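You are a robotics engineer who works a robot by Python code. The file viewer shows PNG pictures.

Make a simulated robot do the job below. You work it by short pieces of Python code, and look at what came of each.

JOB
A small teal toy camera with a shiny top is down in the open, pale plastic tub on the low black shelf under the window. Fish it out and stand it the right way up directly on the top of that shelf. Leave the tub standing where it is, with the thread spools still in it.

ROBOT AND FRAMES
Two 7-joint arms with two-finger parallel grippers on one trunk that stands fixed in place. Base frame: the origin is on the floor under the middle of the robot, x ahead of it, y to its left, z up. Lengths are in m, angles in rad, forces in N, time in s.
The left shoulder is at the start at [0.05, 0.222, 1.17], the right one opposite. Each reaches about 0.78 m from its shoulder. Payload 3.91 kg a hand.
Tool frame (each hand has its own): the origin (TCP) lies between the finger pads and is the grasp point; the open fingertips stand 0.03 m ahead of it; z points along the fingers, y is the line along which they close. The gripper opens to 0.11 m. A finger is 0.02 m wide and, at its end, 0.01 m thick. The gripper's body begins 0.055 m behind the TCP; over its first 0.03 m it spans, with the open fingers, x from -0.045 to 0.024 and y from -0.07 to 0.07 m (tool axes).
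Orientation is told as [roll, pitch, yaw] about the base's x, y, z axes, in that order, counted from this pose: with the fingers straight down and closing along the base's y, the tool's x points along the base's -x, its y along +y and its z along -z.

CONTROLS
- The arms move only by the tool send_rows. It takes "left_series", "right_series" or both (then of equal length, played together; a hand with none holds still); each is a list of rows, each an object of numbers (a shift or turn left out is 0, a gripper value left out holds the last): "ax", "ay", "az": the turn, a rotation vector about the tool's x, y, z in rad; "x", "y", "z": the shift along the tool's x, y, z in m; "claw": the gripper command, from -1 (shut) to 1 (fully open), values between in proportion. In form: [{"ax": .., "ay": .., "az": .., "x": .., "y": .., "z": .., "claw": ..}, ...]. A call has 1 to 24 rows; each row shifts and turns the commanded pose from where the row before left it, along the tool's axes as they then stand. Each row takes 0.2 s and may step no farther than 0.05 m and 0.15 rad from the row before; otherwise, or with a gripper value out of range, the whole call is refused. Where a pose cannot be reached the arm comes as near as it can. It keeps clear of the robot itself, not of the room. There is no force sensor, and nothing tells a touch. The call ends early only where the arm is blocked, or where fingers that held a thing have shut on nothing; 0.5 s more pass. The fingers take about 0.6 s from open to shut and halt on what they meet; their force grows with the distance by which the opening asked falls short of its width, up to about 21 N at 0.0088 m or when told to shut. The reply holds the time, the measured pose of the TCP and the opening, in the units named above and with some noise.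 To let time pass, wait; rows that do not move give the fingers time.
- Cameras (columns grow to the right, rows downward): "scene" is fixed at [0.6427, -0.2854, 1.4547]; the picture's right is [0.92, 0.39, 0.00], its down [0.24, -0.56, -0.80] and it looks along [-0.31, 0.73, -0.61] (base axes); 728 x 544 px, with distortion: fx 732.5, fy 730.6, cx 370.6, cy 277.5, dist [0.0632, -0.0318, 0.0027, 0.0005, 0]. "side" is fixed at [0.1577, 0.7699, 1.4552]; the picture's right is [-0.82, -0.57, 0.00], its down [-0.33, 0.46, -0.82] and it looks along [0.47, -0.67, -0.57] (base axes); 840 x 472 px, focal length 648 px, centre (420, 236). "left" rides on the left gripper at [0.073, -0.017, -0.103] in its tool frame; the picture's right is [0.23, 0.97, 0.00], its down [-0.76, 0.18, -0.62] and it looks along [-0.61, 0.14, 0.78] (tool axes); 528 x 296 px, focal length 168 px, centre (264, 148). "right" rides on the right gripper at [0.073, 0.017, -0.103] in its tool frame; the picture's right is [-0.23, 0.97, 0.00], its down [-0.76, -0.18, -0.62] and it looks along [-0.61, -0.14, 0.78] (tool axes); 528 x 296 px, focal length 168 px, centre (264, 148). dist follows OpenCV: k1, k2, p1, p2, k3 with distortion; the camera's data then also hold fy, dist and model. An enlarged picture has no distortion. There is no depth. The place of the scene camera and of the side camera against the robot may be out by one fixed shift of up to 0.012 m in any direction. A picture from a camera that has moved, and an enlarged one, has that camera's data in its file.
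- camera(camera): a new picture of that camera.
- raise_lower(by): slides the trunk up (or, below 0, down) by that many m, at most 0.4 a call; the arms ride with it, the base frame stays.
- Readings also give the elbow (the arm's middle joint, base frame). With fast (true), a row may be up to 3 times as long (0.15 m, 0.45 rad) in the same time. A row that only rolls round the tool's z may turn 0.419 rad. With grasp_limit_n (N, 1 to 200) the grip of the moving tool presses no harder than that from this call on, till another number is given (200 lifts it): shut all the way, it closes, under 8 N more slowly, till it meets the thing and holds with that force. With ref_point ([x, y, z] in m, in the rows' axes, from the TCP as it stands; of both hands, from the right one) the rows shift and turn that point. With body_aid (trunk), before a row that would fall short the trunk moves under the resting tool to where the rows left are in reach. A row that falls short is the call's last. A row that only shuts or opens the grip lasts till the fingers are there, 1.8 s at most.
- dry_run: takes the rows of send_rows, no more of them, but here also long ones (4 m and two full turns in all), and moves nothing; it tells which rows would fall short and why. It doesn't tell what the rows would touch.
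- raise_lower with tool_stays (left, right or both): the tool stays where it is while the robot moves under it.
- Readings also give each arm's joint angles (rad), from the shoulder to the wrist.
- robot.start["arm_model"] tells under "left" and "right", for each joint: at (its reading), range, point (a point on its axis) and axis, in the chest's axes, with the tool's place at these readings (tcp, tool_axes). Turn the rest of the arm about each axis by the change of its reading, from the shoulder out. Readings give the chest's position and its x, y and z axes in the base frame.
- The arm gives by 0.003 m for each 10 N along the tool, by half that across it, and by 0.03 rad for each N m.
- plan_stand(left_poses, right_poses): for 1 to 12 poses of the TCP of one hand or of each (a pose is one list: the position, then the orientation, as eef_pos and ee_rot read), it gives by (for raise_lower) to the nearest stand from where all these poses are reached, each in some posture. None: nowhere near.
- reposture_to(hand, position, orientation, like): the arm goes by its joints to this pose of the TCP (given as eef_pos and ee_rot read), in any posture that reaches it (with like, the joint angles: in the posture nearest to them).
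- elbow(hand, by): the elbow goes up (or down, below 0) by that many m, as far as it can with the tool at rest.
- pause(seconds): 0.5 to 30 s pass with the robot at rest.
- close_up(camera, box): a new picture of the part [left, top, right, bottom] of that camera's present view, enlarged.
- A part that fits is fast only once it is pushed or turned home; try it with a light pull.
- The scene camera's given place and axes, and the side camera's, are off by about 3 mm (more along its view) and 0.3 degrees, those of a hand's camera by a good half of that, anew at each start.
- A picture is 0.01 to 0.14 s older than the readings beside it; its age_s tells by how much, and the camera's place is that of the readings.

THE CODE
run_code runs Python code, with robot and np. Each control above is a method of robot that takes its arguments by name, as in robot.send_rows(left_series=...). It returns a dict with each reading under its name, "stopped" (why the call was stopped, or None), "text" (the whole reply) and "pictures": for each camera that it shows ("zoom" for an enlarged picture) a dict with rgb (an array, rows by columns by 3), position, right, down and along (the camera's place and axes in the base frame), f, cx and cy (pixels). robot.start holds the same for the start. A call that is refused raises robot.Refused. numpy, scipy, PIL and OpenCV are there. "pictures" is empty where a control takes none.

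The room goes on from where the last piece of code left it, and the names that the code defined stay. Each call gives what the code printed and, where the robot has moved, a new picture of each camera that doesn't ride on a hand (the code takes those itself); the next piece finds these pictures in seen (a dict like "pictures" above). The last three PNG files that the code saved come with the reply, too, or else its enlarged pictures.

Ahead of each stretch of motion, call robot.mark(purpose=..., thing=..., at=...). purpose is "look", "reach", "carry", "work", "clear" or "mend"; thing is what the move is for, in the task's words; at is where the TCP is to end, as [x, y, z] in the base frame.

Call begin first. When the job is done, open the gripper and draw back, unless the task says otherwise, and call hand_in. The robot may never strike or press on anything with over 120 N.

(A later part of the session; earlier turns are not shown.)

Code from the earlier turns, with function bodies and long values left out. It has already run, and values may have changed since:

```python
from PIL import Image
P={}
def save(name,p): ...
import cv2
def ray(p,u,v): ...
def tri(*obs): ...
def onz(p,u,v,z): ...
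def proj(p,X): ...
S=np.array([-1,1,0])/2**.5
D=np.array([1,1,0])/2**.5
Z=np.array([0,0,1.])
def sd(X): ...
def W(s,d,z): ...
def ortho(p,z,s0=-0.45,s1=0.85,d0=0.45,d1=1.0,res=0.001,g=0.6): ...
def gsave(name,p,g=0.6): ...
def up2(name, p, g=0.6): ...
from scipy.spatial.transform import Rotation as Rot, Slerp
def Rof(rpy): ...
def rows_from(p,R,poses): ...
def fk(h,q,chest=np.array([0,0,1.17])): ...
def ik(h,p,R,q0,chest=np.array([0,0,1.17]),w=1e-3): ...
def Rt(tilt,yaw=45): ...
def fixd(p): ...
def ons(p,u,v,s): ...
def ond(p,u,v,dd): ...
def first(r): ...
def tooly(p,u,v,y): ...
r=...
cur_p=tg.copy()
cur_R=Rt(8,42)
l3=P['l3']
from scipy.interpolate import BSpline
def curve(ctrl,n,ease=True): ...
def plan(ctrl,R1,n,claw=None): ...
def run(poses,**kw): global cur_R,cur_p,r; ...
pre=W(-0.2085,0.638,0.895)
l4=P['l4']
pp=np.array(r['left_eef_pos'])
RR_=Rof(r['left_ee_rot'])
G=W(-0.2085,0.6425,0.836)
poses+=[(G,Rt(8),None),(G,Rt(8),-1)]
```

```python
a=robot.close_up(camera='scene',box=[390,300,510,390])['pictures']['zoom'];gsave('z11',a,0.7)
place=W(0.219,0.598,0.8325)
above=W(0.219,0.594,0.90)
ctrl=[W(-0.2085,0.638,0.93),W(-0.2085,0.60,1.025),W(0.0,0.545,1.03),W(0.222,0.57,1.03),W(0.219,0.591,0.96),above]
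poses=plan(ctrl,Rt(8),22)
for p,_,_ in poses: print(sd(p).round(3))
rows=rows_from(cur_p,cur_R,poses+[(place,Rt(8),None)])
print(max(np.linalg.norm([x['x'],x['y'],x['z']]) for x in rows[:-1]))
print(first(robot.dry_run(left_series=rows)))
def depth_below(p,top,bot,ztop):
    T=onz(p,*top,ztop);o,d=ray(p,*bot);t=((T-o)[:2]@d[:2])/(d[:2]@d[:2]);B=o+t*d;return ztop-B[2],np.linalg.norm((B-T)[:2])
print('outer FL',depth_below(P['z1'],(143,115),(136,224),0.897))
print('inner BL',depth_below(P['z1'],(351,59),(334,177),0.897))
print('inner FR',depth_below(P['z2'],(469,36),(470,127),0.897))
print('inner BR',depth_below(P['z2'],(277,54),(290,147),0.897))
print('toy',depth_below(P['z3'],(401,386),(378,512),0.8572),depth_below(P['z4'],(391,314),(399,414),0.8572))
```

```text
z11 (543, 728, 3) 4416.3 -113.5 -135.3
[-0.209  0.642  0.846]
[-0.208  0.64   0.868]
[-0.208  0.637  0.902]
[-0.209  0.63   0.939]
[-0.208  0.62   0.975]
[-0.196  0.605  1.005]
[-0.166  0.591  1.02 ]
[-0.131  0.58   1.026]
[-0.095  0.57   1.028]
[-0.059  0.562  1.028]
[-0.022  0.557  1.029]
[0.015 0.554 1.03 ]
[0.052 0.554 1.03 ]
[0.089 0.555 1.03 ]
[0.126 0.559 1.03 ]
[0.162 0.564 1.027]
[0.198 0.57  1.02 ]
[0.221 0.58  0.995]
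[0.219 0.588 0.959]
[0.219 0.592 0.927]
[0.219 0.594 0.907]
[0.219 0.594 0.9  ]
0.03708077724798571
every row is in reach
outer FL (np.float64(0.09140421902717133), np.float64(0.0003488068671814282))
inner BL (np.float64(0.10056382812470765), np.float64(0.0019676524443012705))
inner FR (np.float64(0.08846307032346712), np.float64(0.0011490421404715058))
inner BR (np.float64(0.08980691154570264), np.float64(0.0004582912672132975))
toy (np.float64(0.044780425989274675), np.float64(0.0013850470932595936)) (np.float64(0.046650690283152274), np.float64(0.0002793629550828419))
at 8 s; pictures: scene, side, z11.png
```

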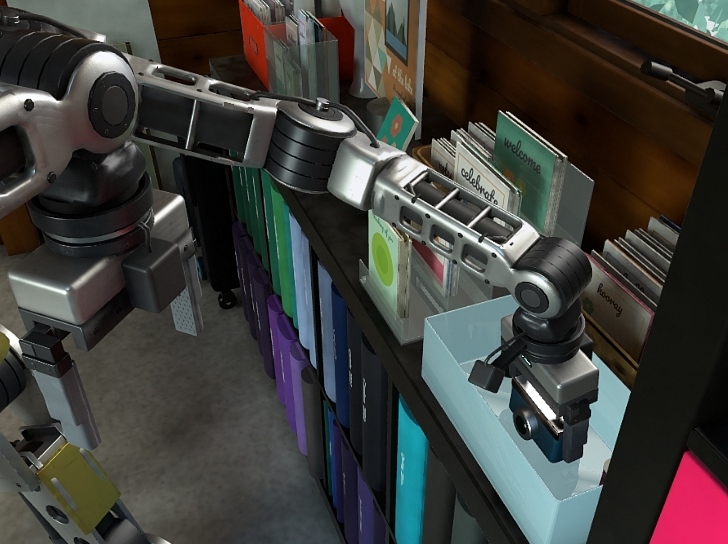

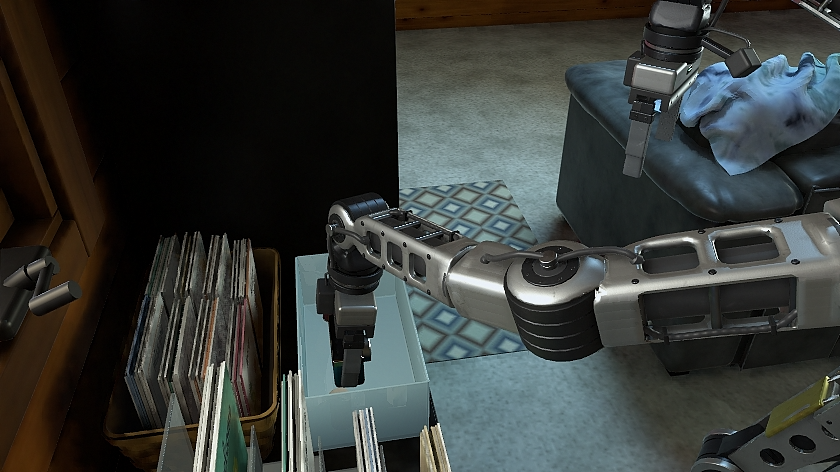

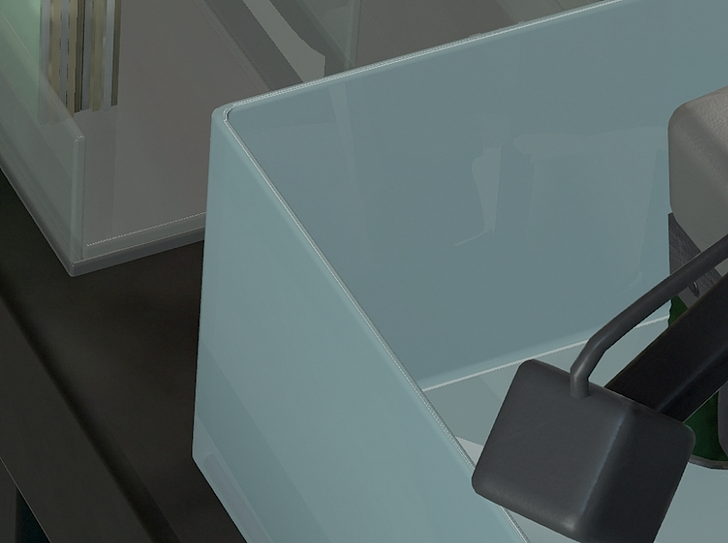

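```python
robot.mark(purpose='carry',thing='teal toy camera',at=[float(v) for v in above])
run(poses)
up2('l6',robot.close_up(camera='left',box=[110,30,410,200])['pictures']['zoom'])
up2('l7',robot.camera(camera='left')['pictures']['left'],0.5)
gsave('z12',robot.close_up(camera='scene',box=[240,100,460,300])['pictures']['zoom'],0.6)
```

```text
stopped None tcp [0.2181 0.5946 0.8999] want [0.219 0.594 0.9  ] rot [ 0.1146 -7.9641 45.0918] w 0.0918 elbow [0.3748 0.3491 1.195 ] q [1.227, 1.88, -1.604, 1.794, 1.492, -1.093, 0.735] chest [0.0001, 0.0001, 1.1691]
l6 (592, 1056, 3) 585.0 542.0 411.0
l7 (592, 1056, 3) 336.0 528.0 296.0
z12 (543, 728, 3) 1985.2 419.6 481.5
at 13 s; pictures: scene, side, l6.png, l7.png, z12.png
```

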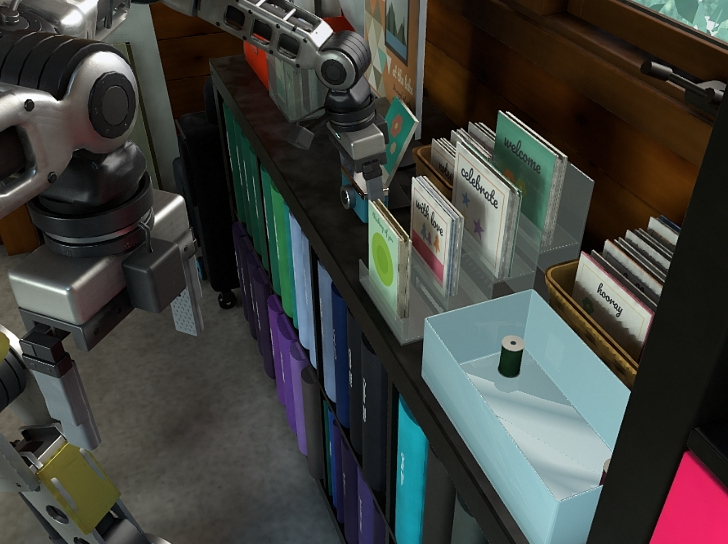

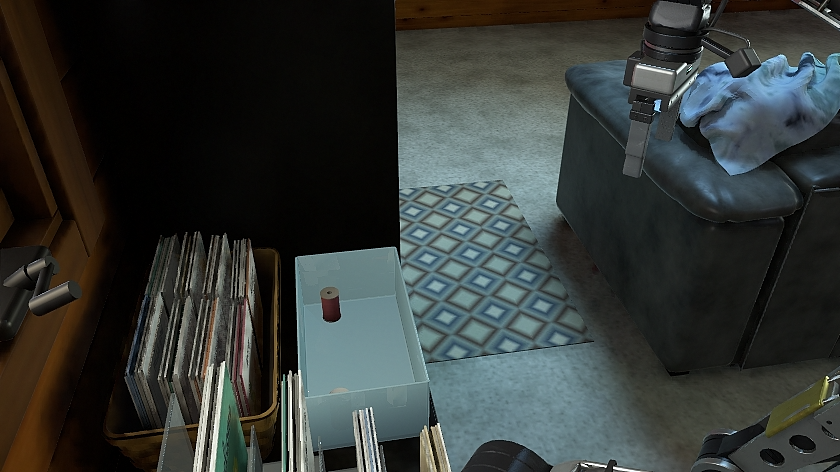

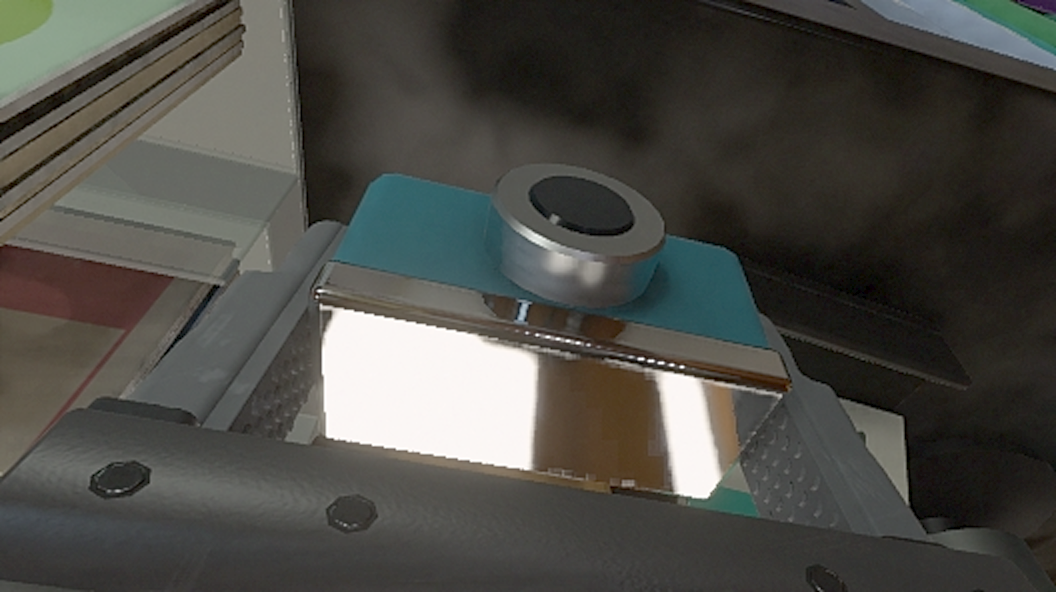

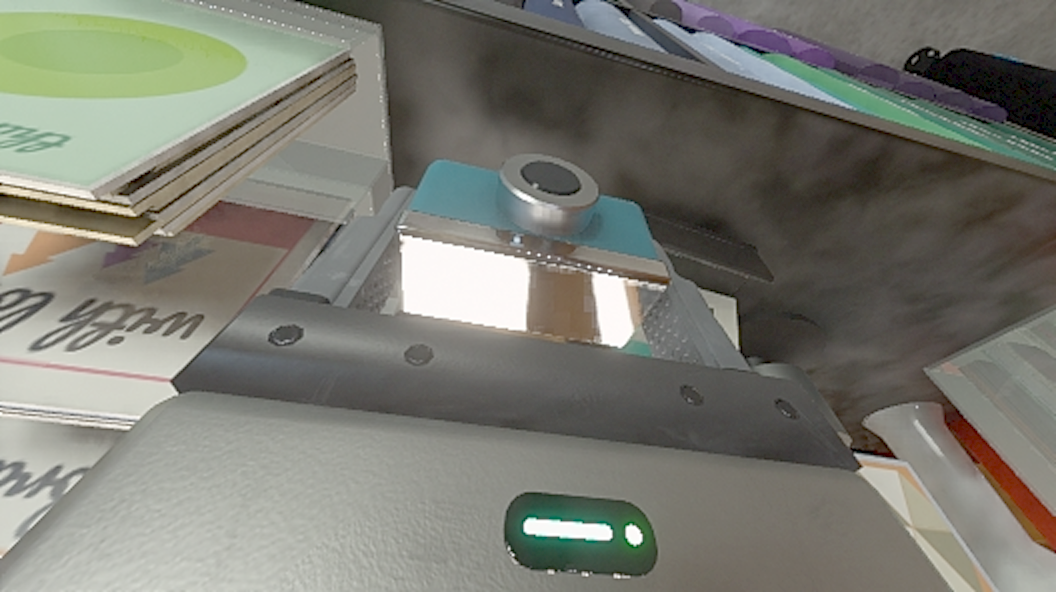

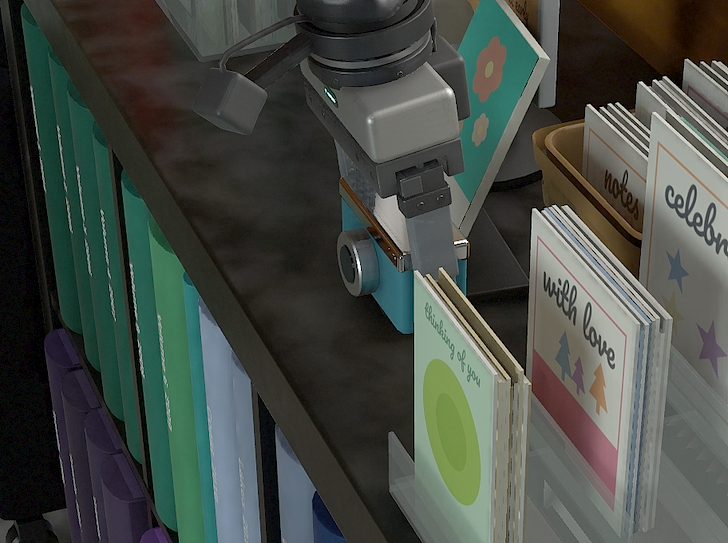

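```python
l6=P['l6'];l7=P['l7']
for n,p,a,z in [('rack side',l6,(293,5),0.793),('rack side',l6,(306,215),0.793),('edge',l6,(702,3),0.792),('edge',l6,(1050,92),0.792),('stand front',l6,(745,257),0.794),('stand front',l6,(930,320),0.794),('green card top',l7,(93,193),0.932),('green card top back',l7,(168,237),0.932)]:
    print(n,sd(onz(p,*a,z)))
print('stand corner',sd(onz(P['l2'],697,143,0.794)),sd(onz(P['l2'],694,341,0.794)),'lip',sd(onz(P['l2'],760,158,0.82)))
X,e=tri((l7,93,193),(P['l2'],388,349));print(sd(X),e)
X,e=tri((l6,970,385),(P['l2'],1046,22));print(sd(X),e)
```

```text
rack side [0.1356 0.5665 0.793 ]
rack side [0.1352 0.6332 0.793 ]
edge [0.2492 0.5394 0.792 ]
edge [0.3618 0.5362 0.792 ]
stand front [0.2978 0.6101 0.794 ]
stand front [0.3842 0.6187 0.794 ]
green card top [0.1226 0.5629 0.932 ]
green card top back [0.1317 0.5717 0.932 ]
stand corner [0.2956 0.6113 0.794 ] [0.2866 0.7042 0.794 ] lip [0.3037 0.6203 0.82  ]
[0.1249 0.5621 0.934 ] [0.0007793729409399566, 0.0007793729409398881]
[0.4047 0.6321 0.8133] [0.000596658221124622, 0.0005966582211247223]
at 13 s; pictures: none, as the robot has not moved
```

```python
place=W(0.219,0.599,0.8325)
robot.mark(purpose='carry',thing='teal toy camera',at=[float(v) for v in place])
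p0=cur_p.copy()
run([(p0+(place-p0)*f,Rt(8.2),None) for f in (0.15,0.42,0.68,0.86,0.96,1.0)])
up2('l8',robot.close_up(camera='left',box=[110,30,410,200])['pictures']['zoom'])
gsave('z13',robot.close_up(camera='scene',box=[305,175,425,265])['pictures']['zoom'],0.6)
```

```text
stopped None tcp [0.2182 0.5988 0.8327] want [0.219  0.599  0.8325] rot [ 0.1146 -8.3079 44.8626] w 0.0918 elbow [0.355  0.3738 1.1804] q [1.145, 1.765, -1.747, 1.689, 1.463, -0.864, 0.771] chest [0.0, 0.0001, 1.1691]
l8 (592, 1056, 3) 585.0 542.0 411.0
z13 (543, 728, 3) 4408.3 397.5 618.3
at 14 s; pictures: scene, side, l8.png, z13.png
```

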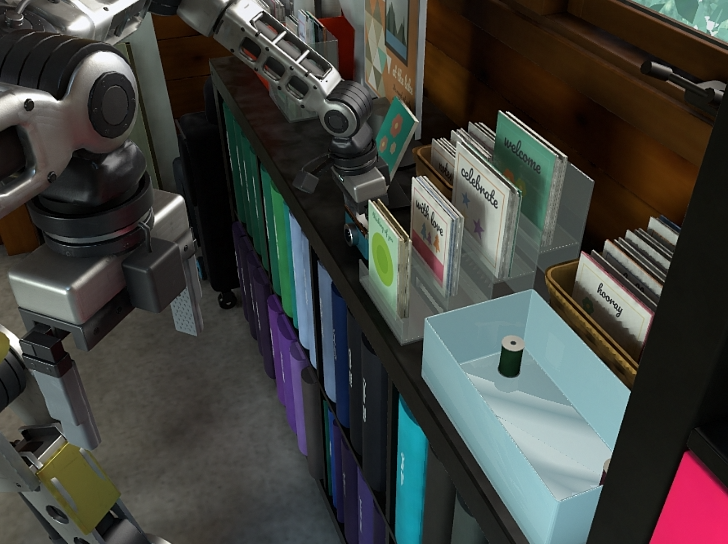

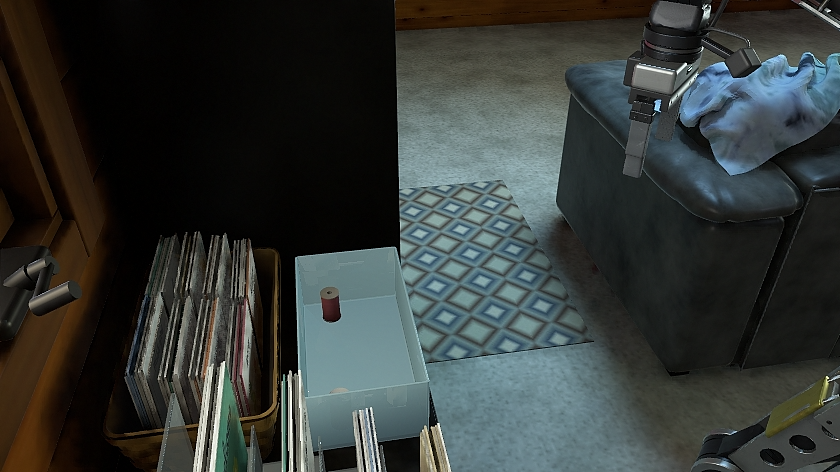

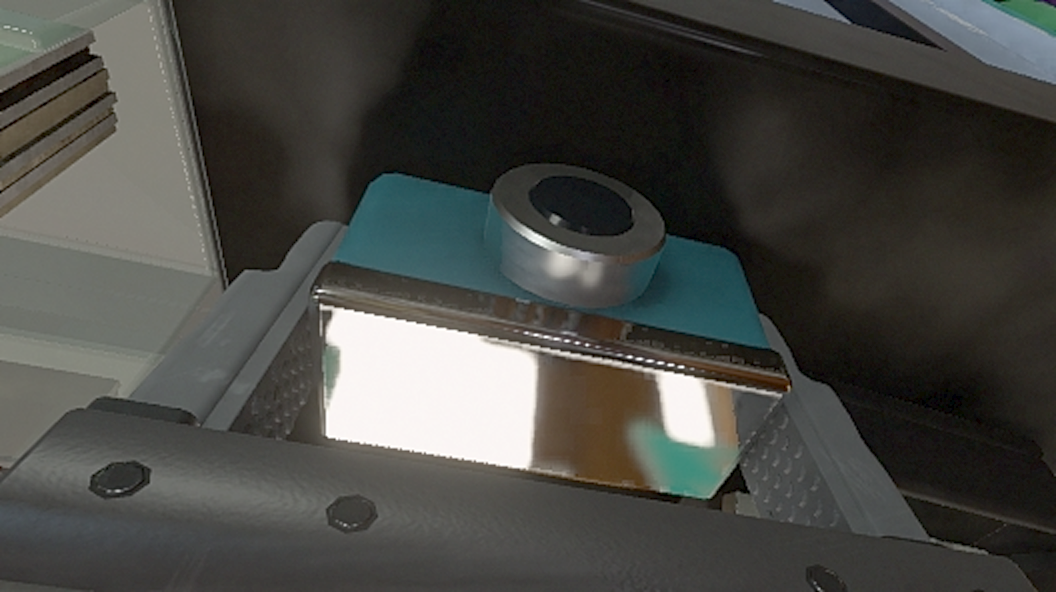

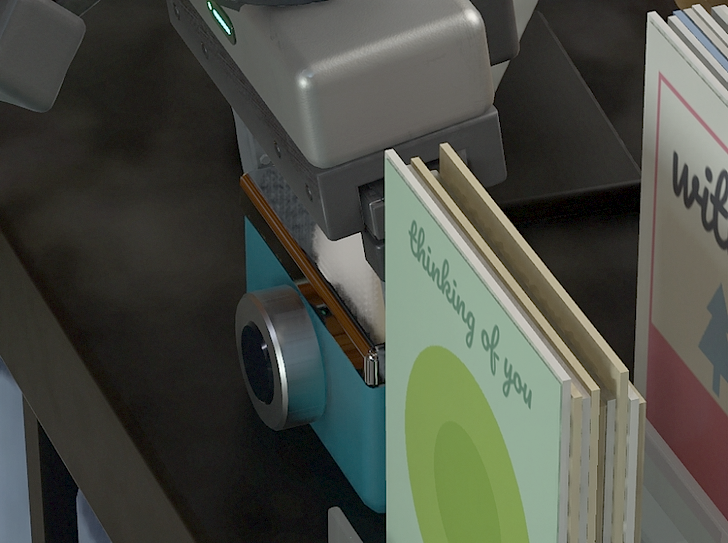

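```python
l8=P['l8']
for z in (0.786,0.789,0.792,0.795):
    print(z,'l6',sd(onz(l6,293,5,z))[:2],sd(onz(l6,306,215,z))[:2],'l8',sd(onz(l8,173,5,z))[:2],sd(onz(l8,227,280,z))[:2])
print('toy bottom edge',sd(ond(l8,440,183,0.5988-0.0175)),sd(ond(l8,700,241,0.5988-0.0175)))
print('tub height',depth_below(P['z11'],(214,111),(193,459),0.897))
T=onz(P['z11'],229,112,0.897);print('inner floor',0.897-ons(P['z11'],470,377,sd(T)[0]-0.0005)[2])
# shift of the toy in the grip
def g(p,b): return cv2.cvtColor(p['rgb'],cv2.COLOR_RGB2GRAY)[b[1]:b[3],b[0]:b[2]].astype(np.float32)
for b in [(300,270,420,350),(480,150,680,270),(680,360,800,510)]:
    print(cv2.phaseCorrelate(g(l6,b),g(l8,b),cv2.createHanningWindow((b[2]-b[0],b[3]-b[1]),cv2.CV_32F)))
# shelf's texture, first view against this one
def patch(p,z,s0,s1,d0,d1):
    A,B=np.meshgrid(np.arange(s0,s1,0.0005),np.arange(d0,d1,0.0005))
    uv=proj(p,A.reshape(-1,1)*S+B.reshape(-1,1)*D+z*Z).reshape(*A.shape,2).astype(np.float32)
    im=np.log(5+cv2.remap(p['rgb'].astype(np.float32).mean(2),uv[...,0],uv[...,1],cv2.INTER_LINEAR))
    im=cv2.GaussianBlur(im,(0,0),2)-cv2.GaussianBlur(im,(0,0),10);return (im-im.mean())/im.std()
for z in np.arange(0.784,0.802,0.002):
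    print(round(z,3),[round(float((patch(P[a],z,0.30,0.34,0.56,0.60)*patch(P[b],z,0.30,0.34,0.56,0.60)).mean()),3) for a,b in (('l6','l8'),('l2','l8'),('l2','l6'))])
```

```text
0.786 l6 [0.1333 0.5685] [0.1329 0.6375] l8 [0.1307 0.5585] [0.1308 0.6263]
0.789 l6 [0.1343 0.5677] [0.1339 0.6357] l8 [0.1322 0.5575] [0.1323 0.6238]
0.792 l6 [0.1353 0.5668] [0.1349 0.6338] l8 [0.1337 0.5564] [0.1338 0.6213]
0.795 l6 [0.1363 0.5659] [0.1359 0.6319] l8 [0.1352 0.5554] [0.1353 0.6188]
toy bottom edge [0.1877 0.5813 0.7891] [0.2549 0.5813 0.7879]
tub height (np.float64(0.09464350275808597), np.float64(9.367304378620045e-05))
inner floor 0.09254618886726695
((-0.002838004707811592, 0.0912033756235715), 0.9258396377166113)
((0.28874577702859483, 0.2722148151134718), 0.8128088601430257)
((0.937613678018387, 0.021049391597173894), 0.3227914136250814)
0.784 [0.591, 0.215, 0.268]
0.786 [0.626, 0.233, 0.27]
0.788 [0.659, 0.243, 0.268]
0.79 [0.709, 0.256, 0.273]
0.792 [0.744, 0.263, 0.279]
0.794 [0.624, 0.224, 0.276]
0.796 [0.5, 0.169, 0.257]
0.798 [0.429, 0.124, 0.24]
0.8 [0.349, 0.084, 0.217]
0.802 [0.304, 0.061, 0.196]
at 14 s; pictures: none, as the robot has not moved
```

```python
end=W(0.219,0.52,1.03)
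robot.mark(purpose='clear',thing='teal toy camera',at=[float(v) for v in end])
poses=[(cur_p.copy(),cur_R,0.94),(cur_p.copy(),cur_R,None)]+plan([W(0.219,0.595,0.92),W(0.219,0.575,0.99),end],cur_R,9)
print(first(robot.dry_run(left_series=rows_from(cur_p,cur_R,poses))))
run(poses)
up2('l9',robot.close_up(camera='left',box=[150,20,400,160])['pictures']['zoom'])
gsave('z14',robot.close_up(camera='scene',box=[280,140,460,300])['pictures']['zoom'],0.6)
a=robot.camera(camera='scene')['pictures']['scene'];b=robot.camera(camera='side')['pictures']['side']
d1=cv2.absdiff(a['rgb'],P['scene']['rgb']);d2=cv2.absdiff(b['rgb'],P['side']['rgb'])
Image.fromarray(np.clip(np.vstack([d1,d2[:,:728]]).astype(int)*3,0,255).astype(np.uint8)).save('diff.png')
```

```text
every row is in reach
stopped None tcp [0.2187 0.5204 1.0303] want [0.219 0.52  1.03 ] rot [ 0.1146 -8.4225 44.8626] w 0.1067 elbow [0.404  0.2727 1.209 ] q [1.351, 2.159, -1.285, 2.131, 1.625, -1.489, 0.778] chest [0.0008, 0.0, 1.1706]
l9 (592, 1056, 3) 709.6 481.6 541.0
z14 (543, 728, 3) 2479.9 366.0 466.2
at 17 s; pictures: scene, side, l9.png, z14.png, diff.png
```

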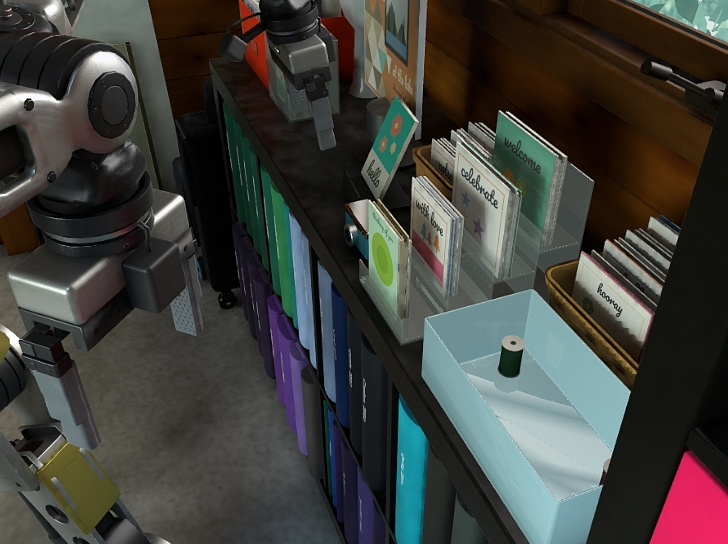

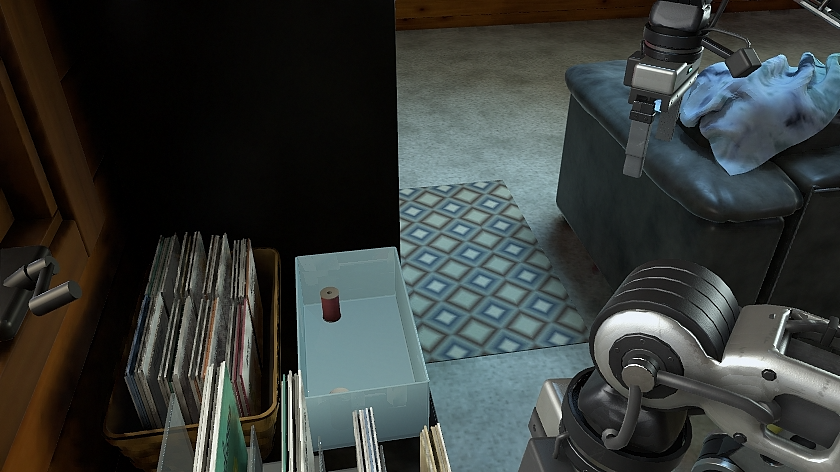

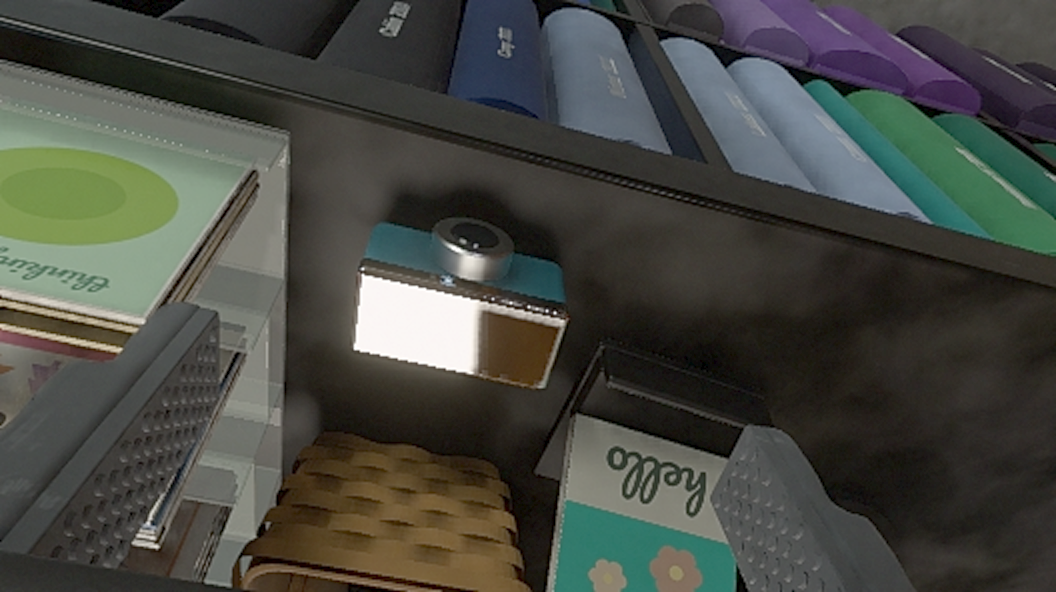

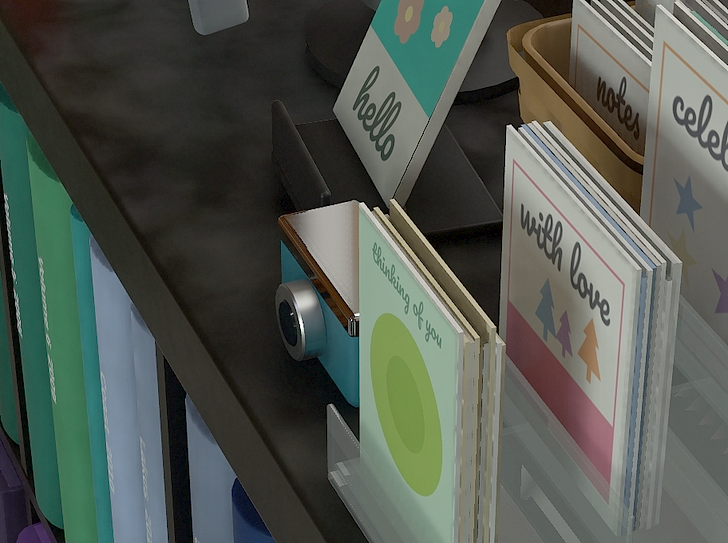

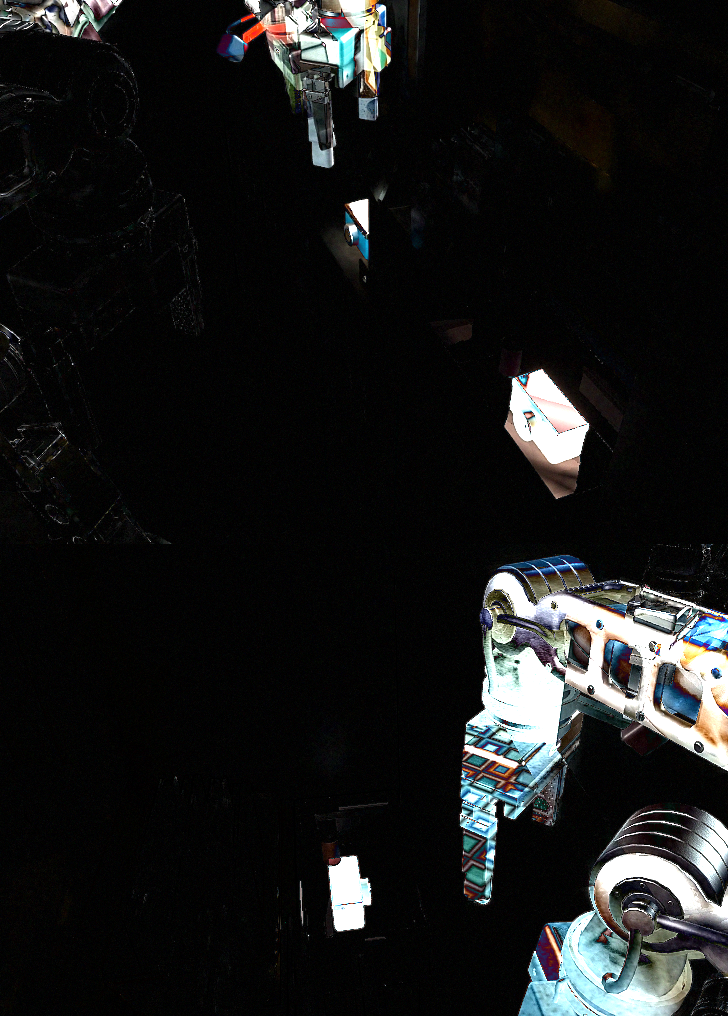

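Request:
hand_in()

```text
Handed in.
```

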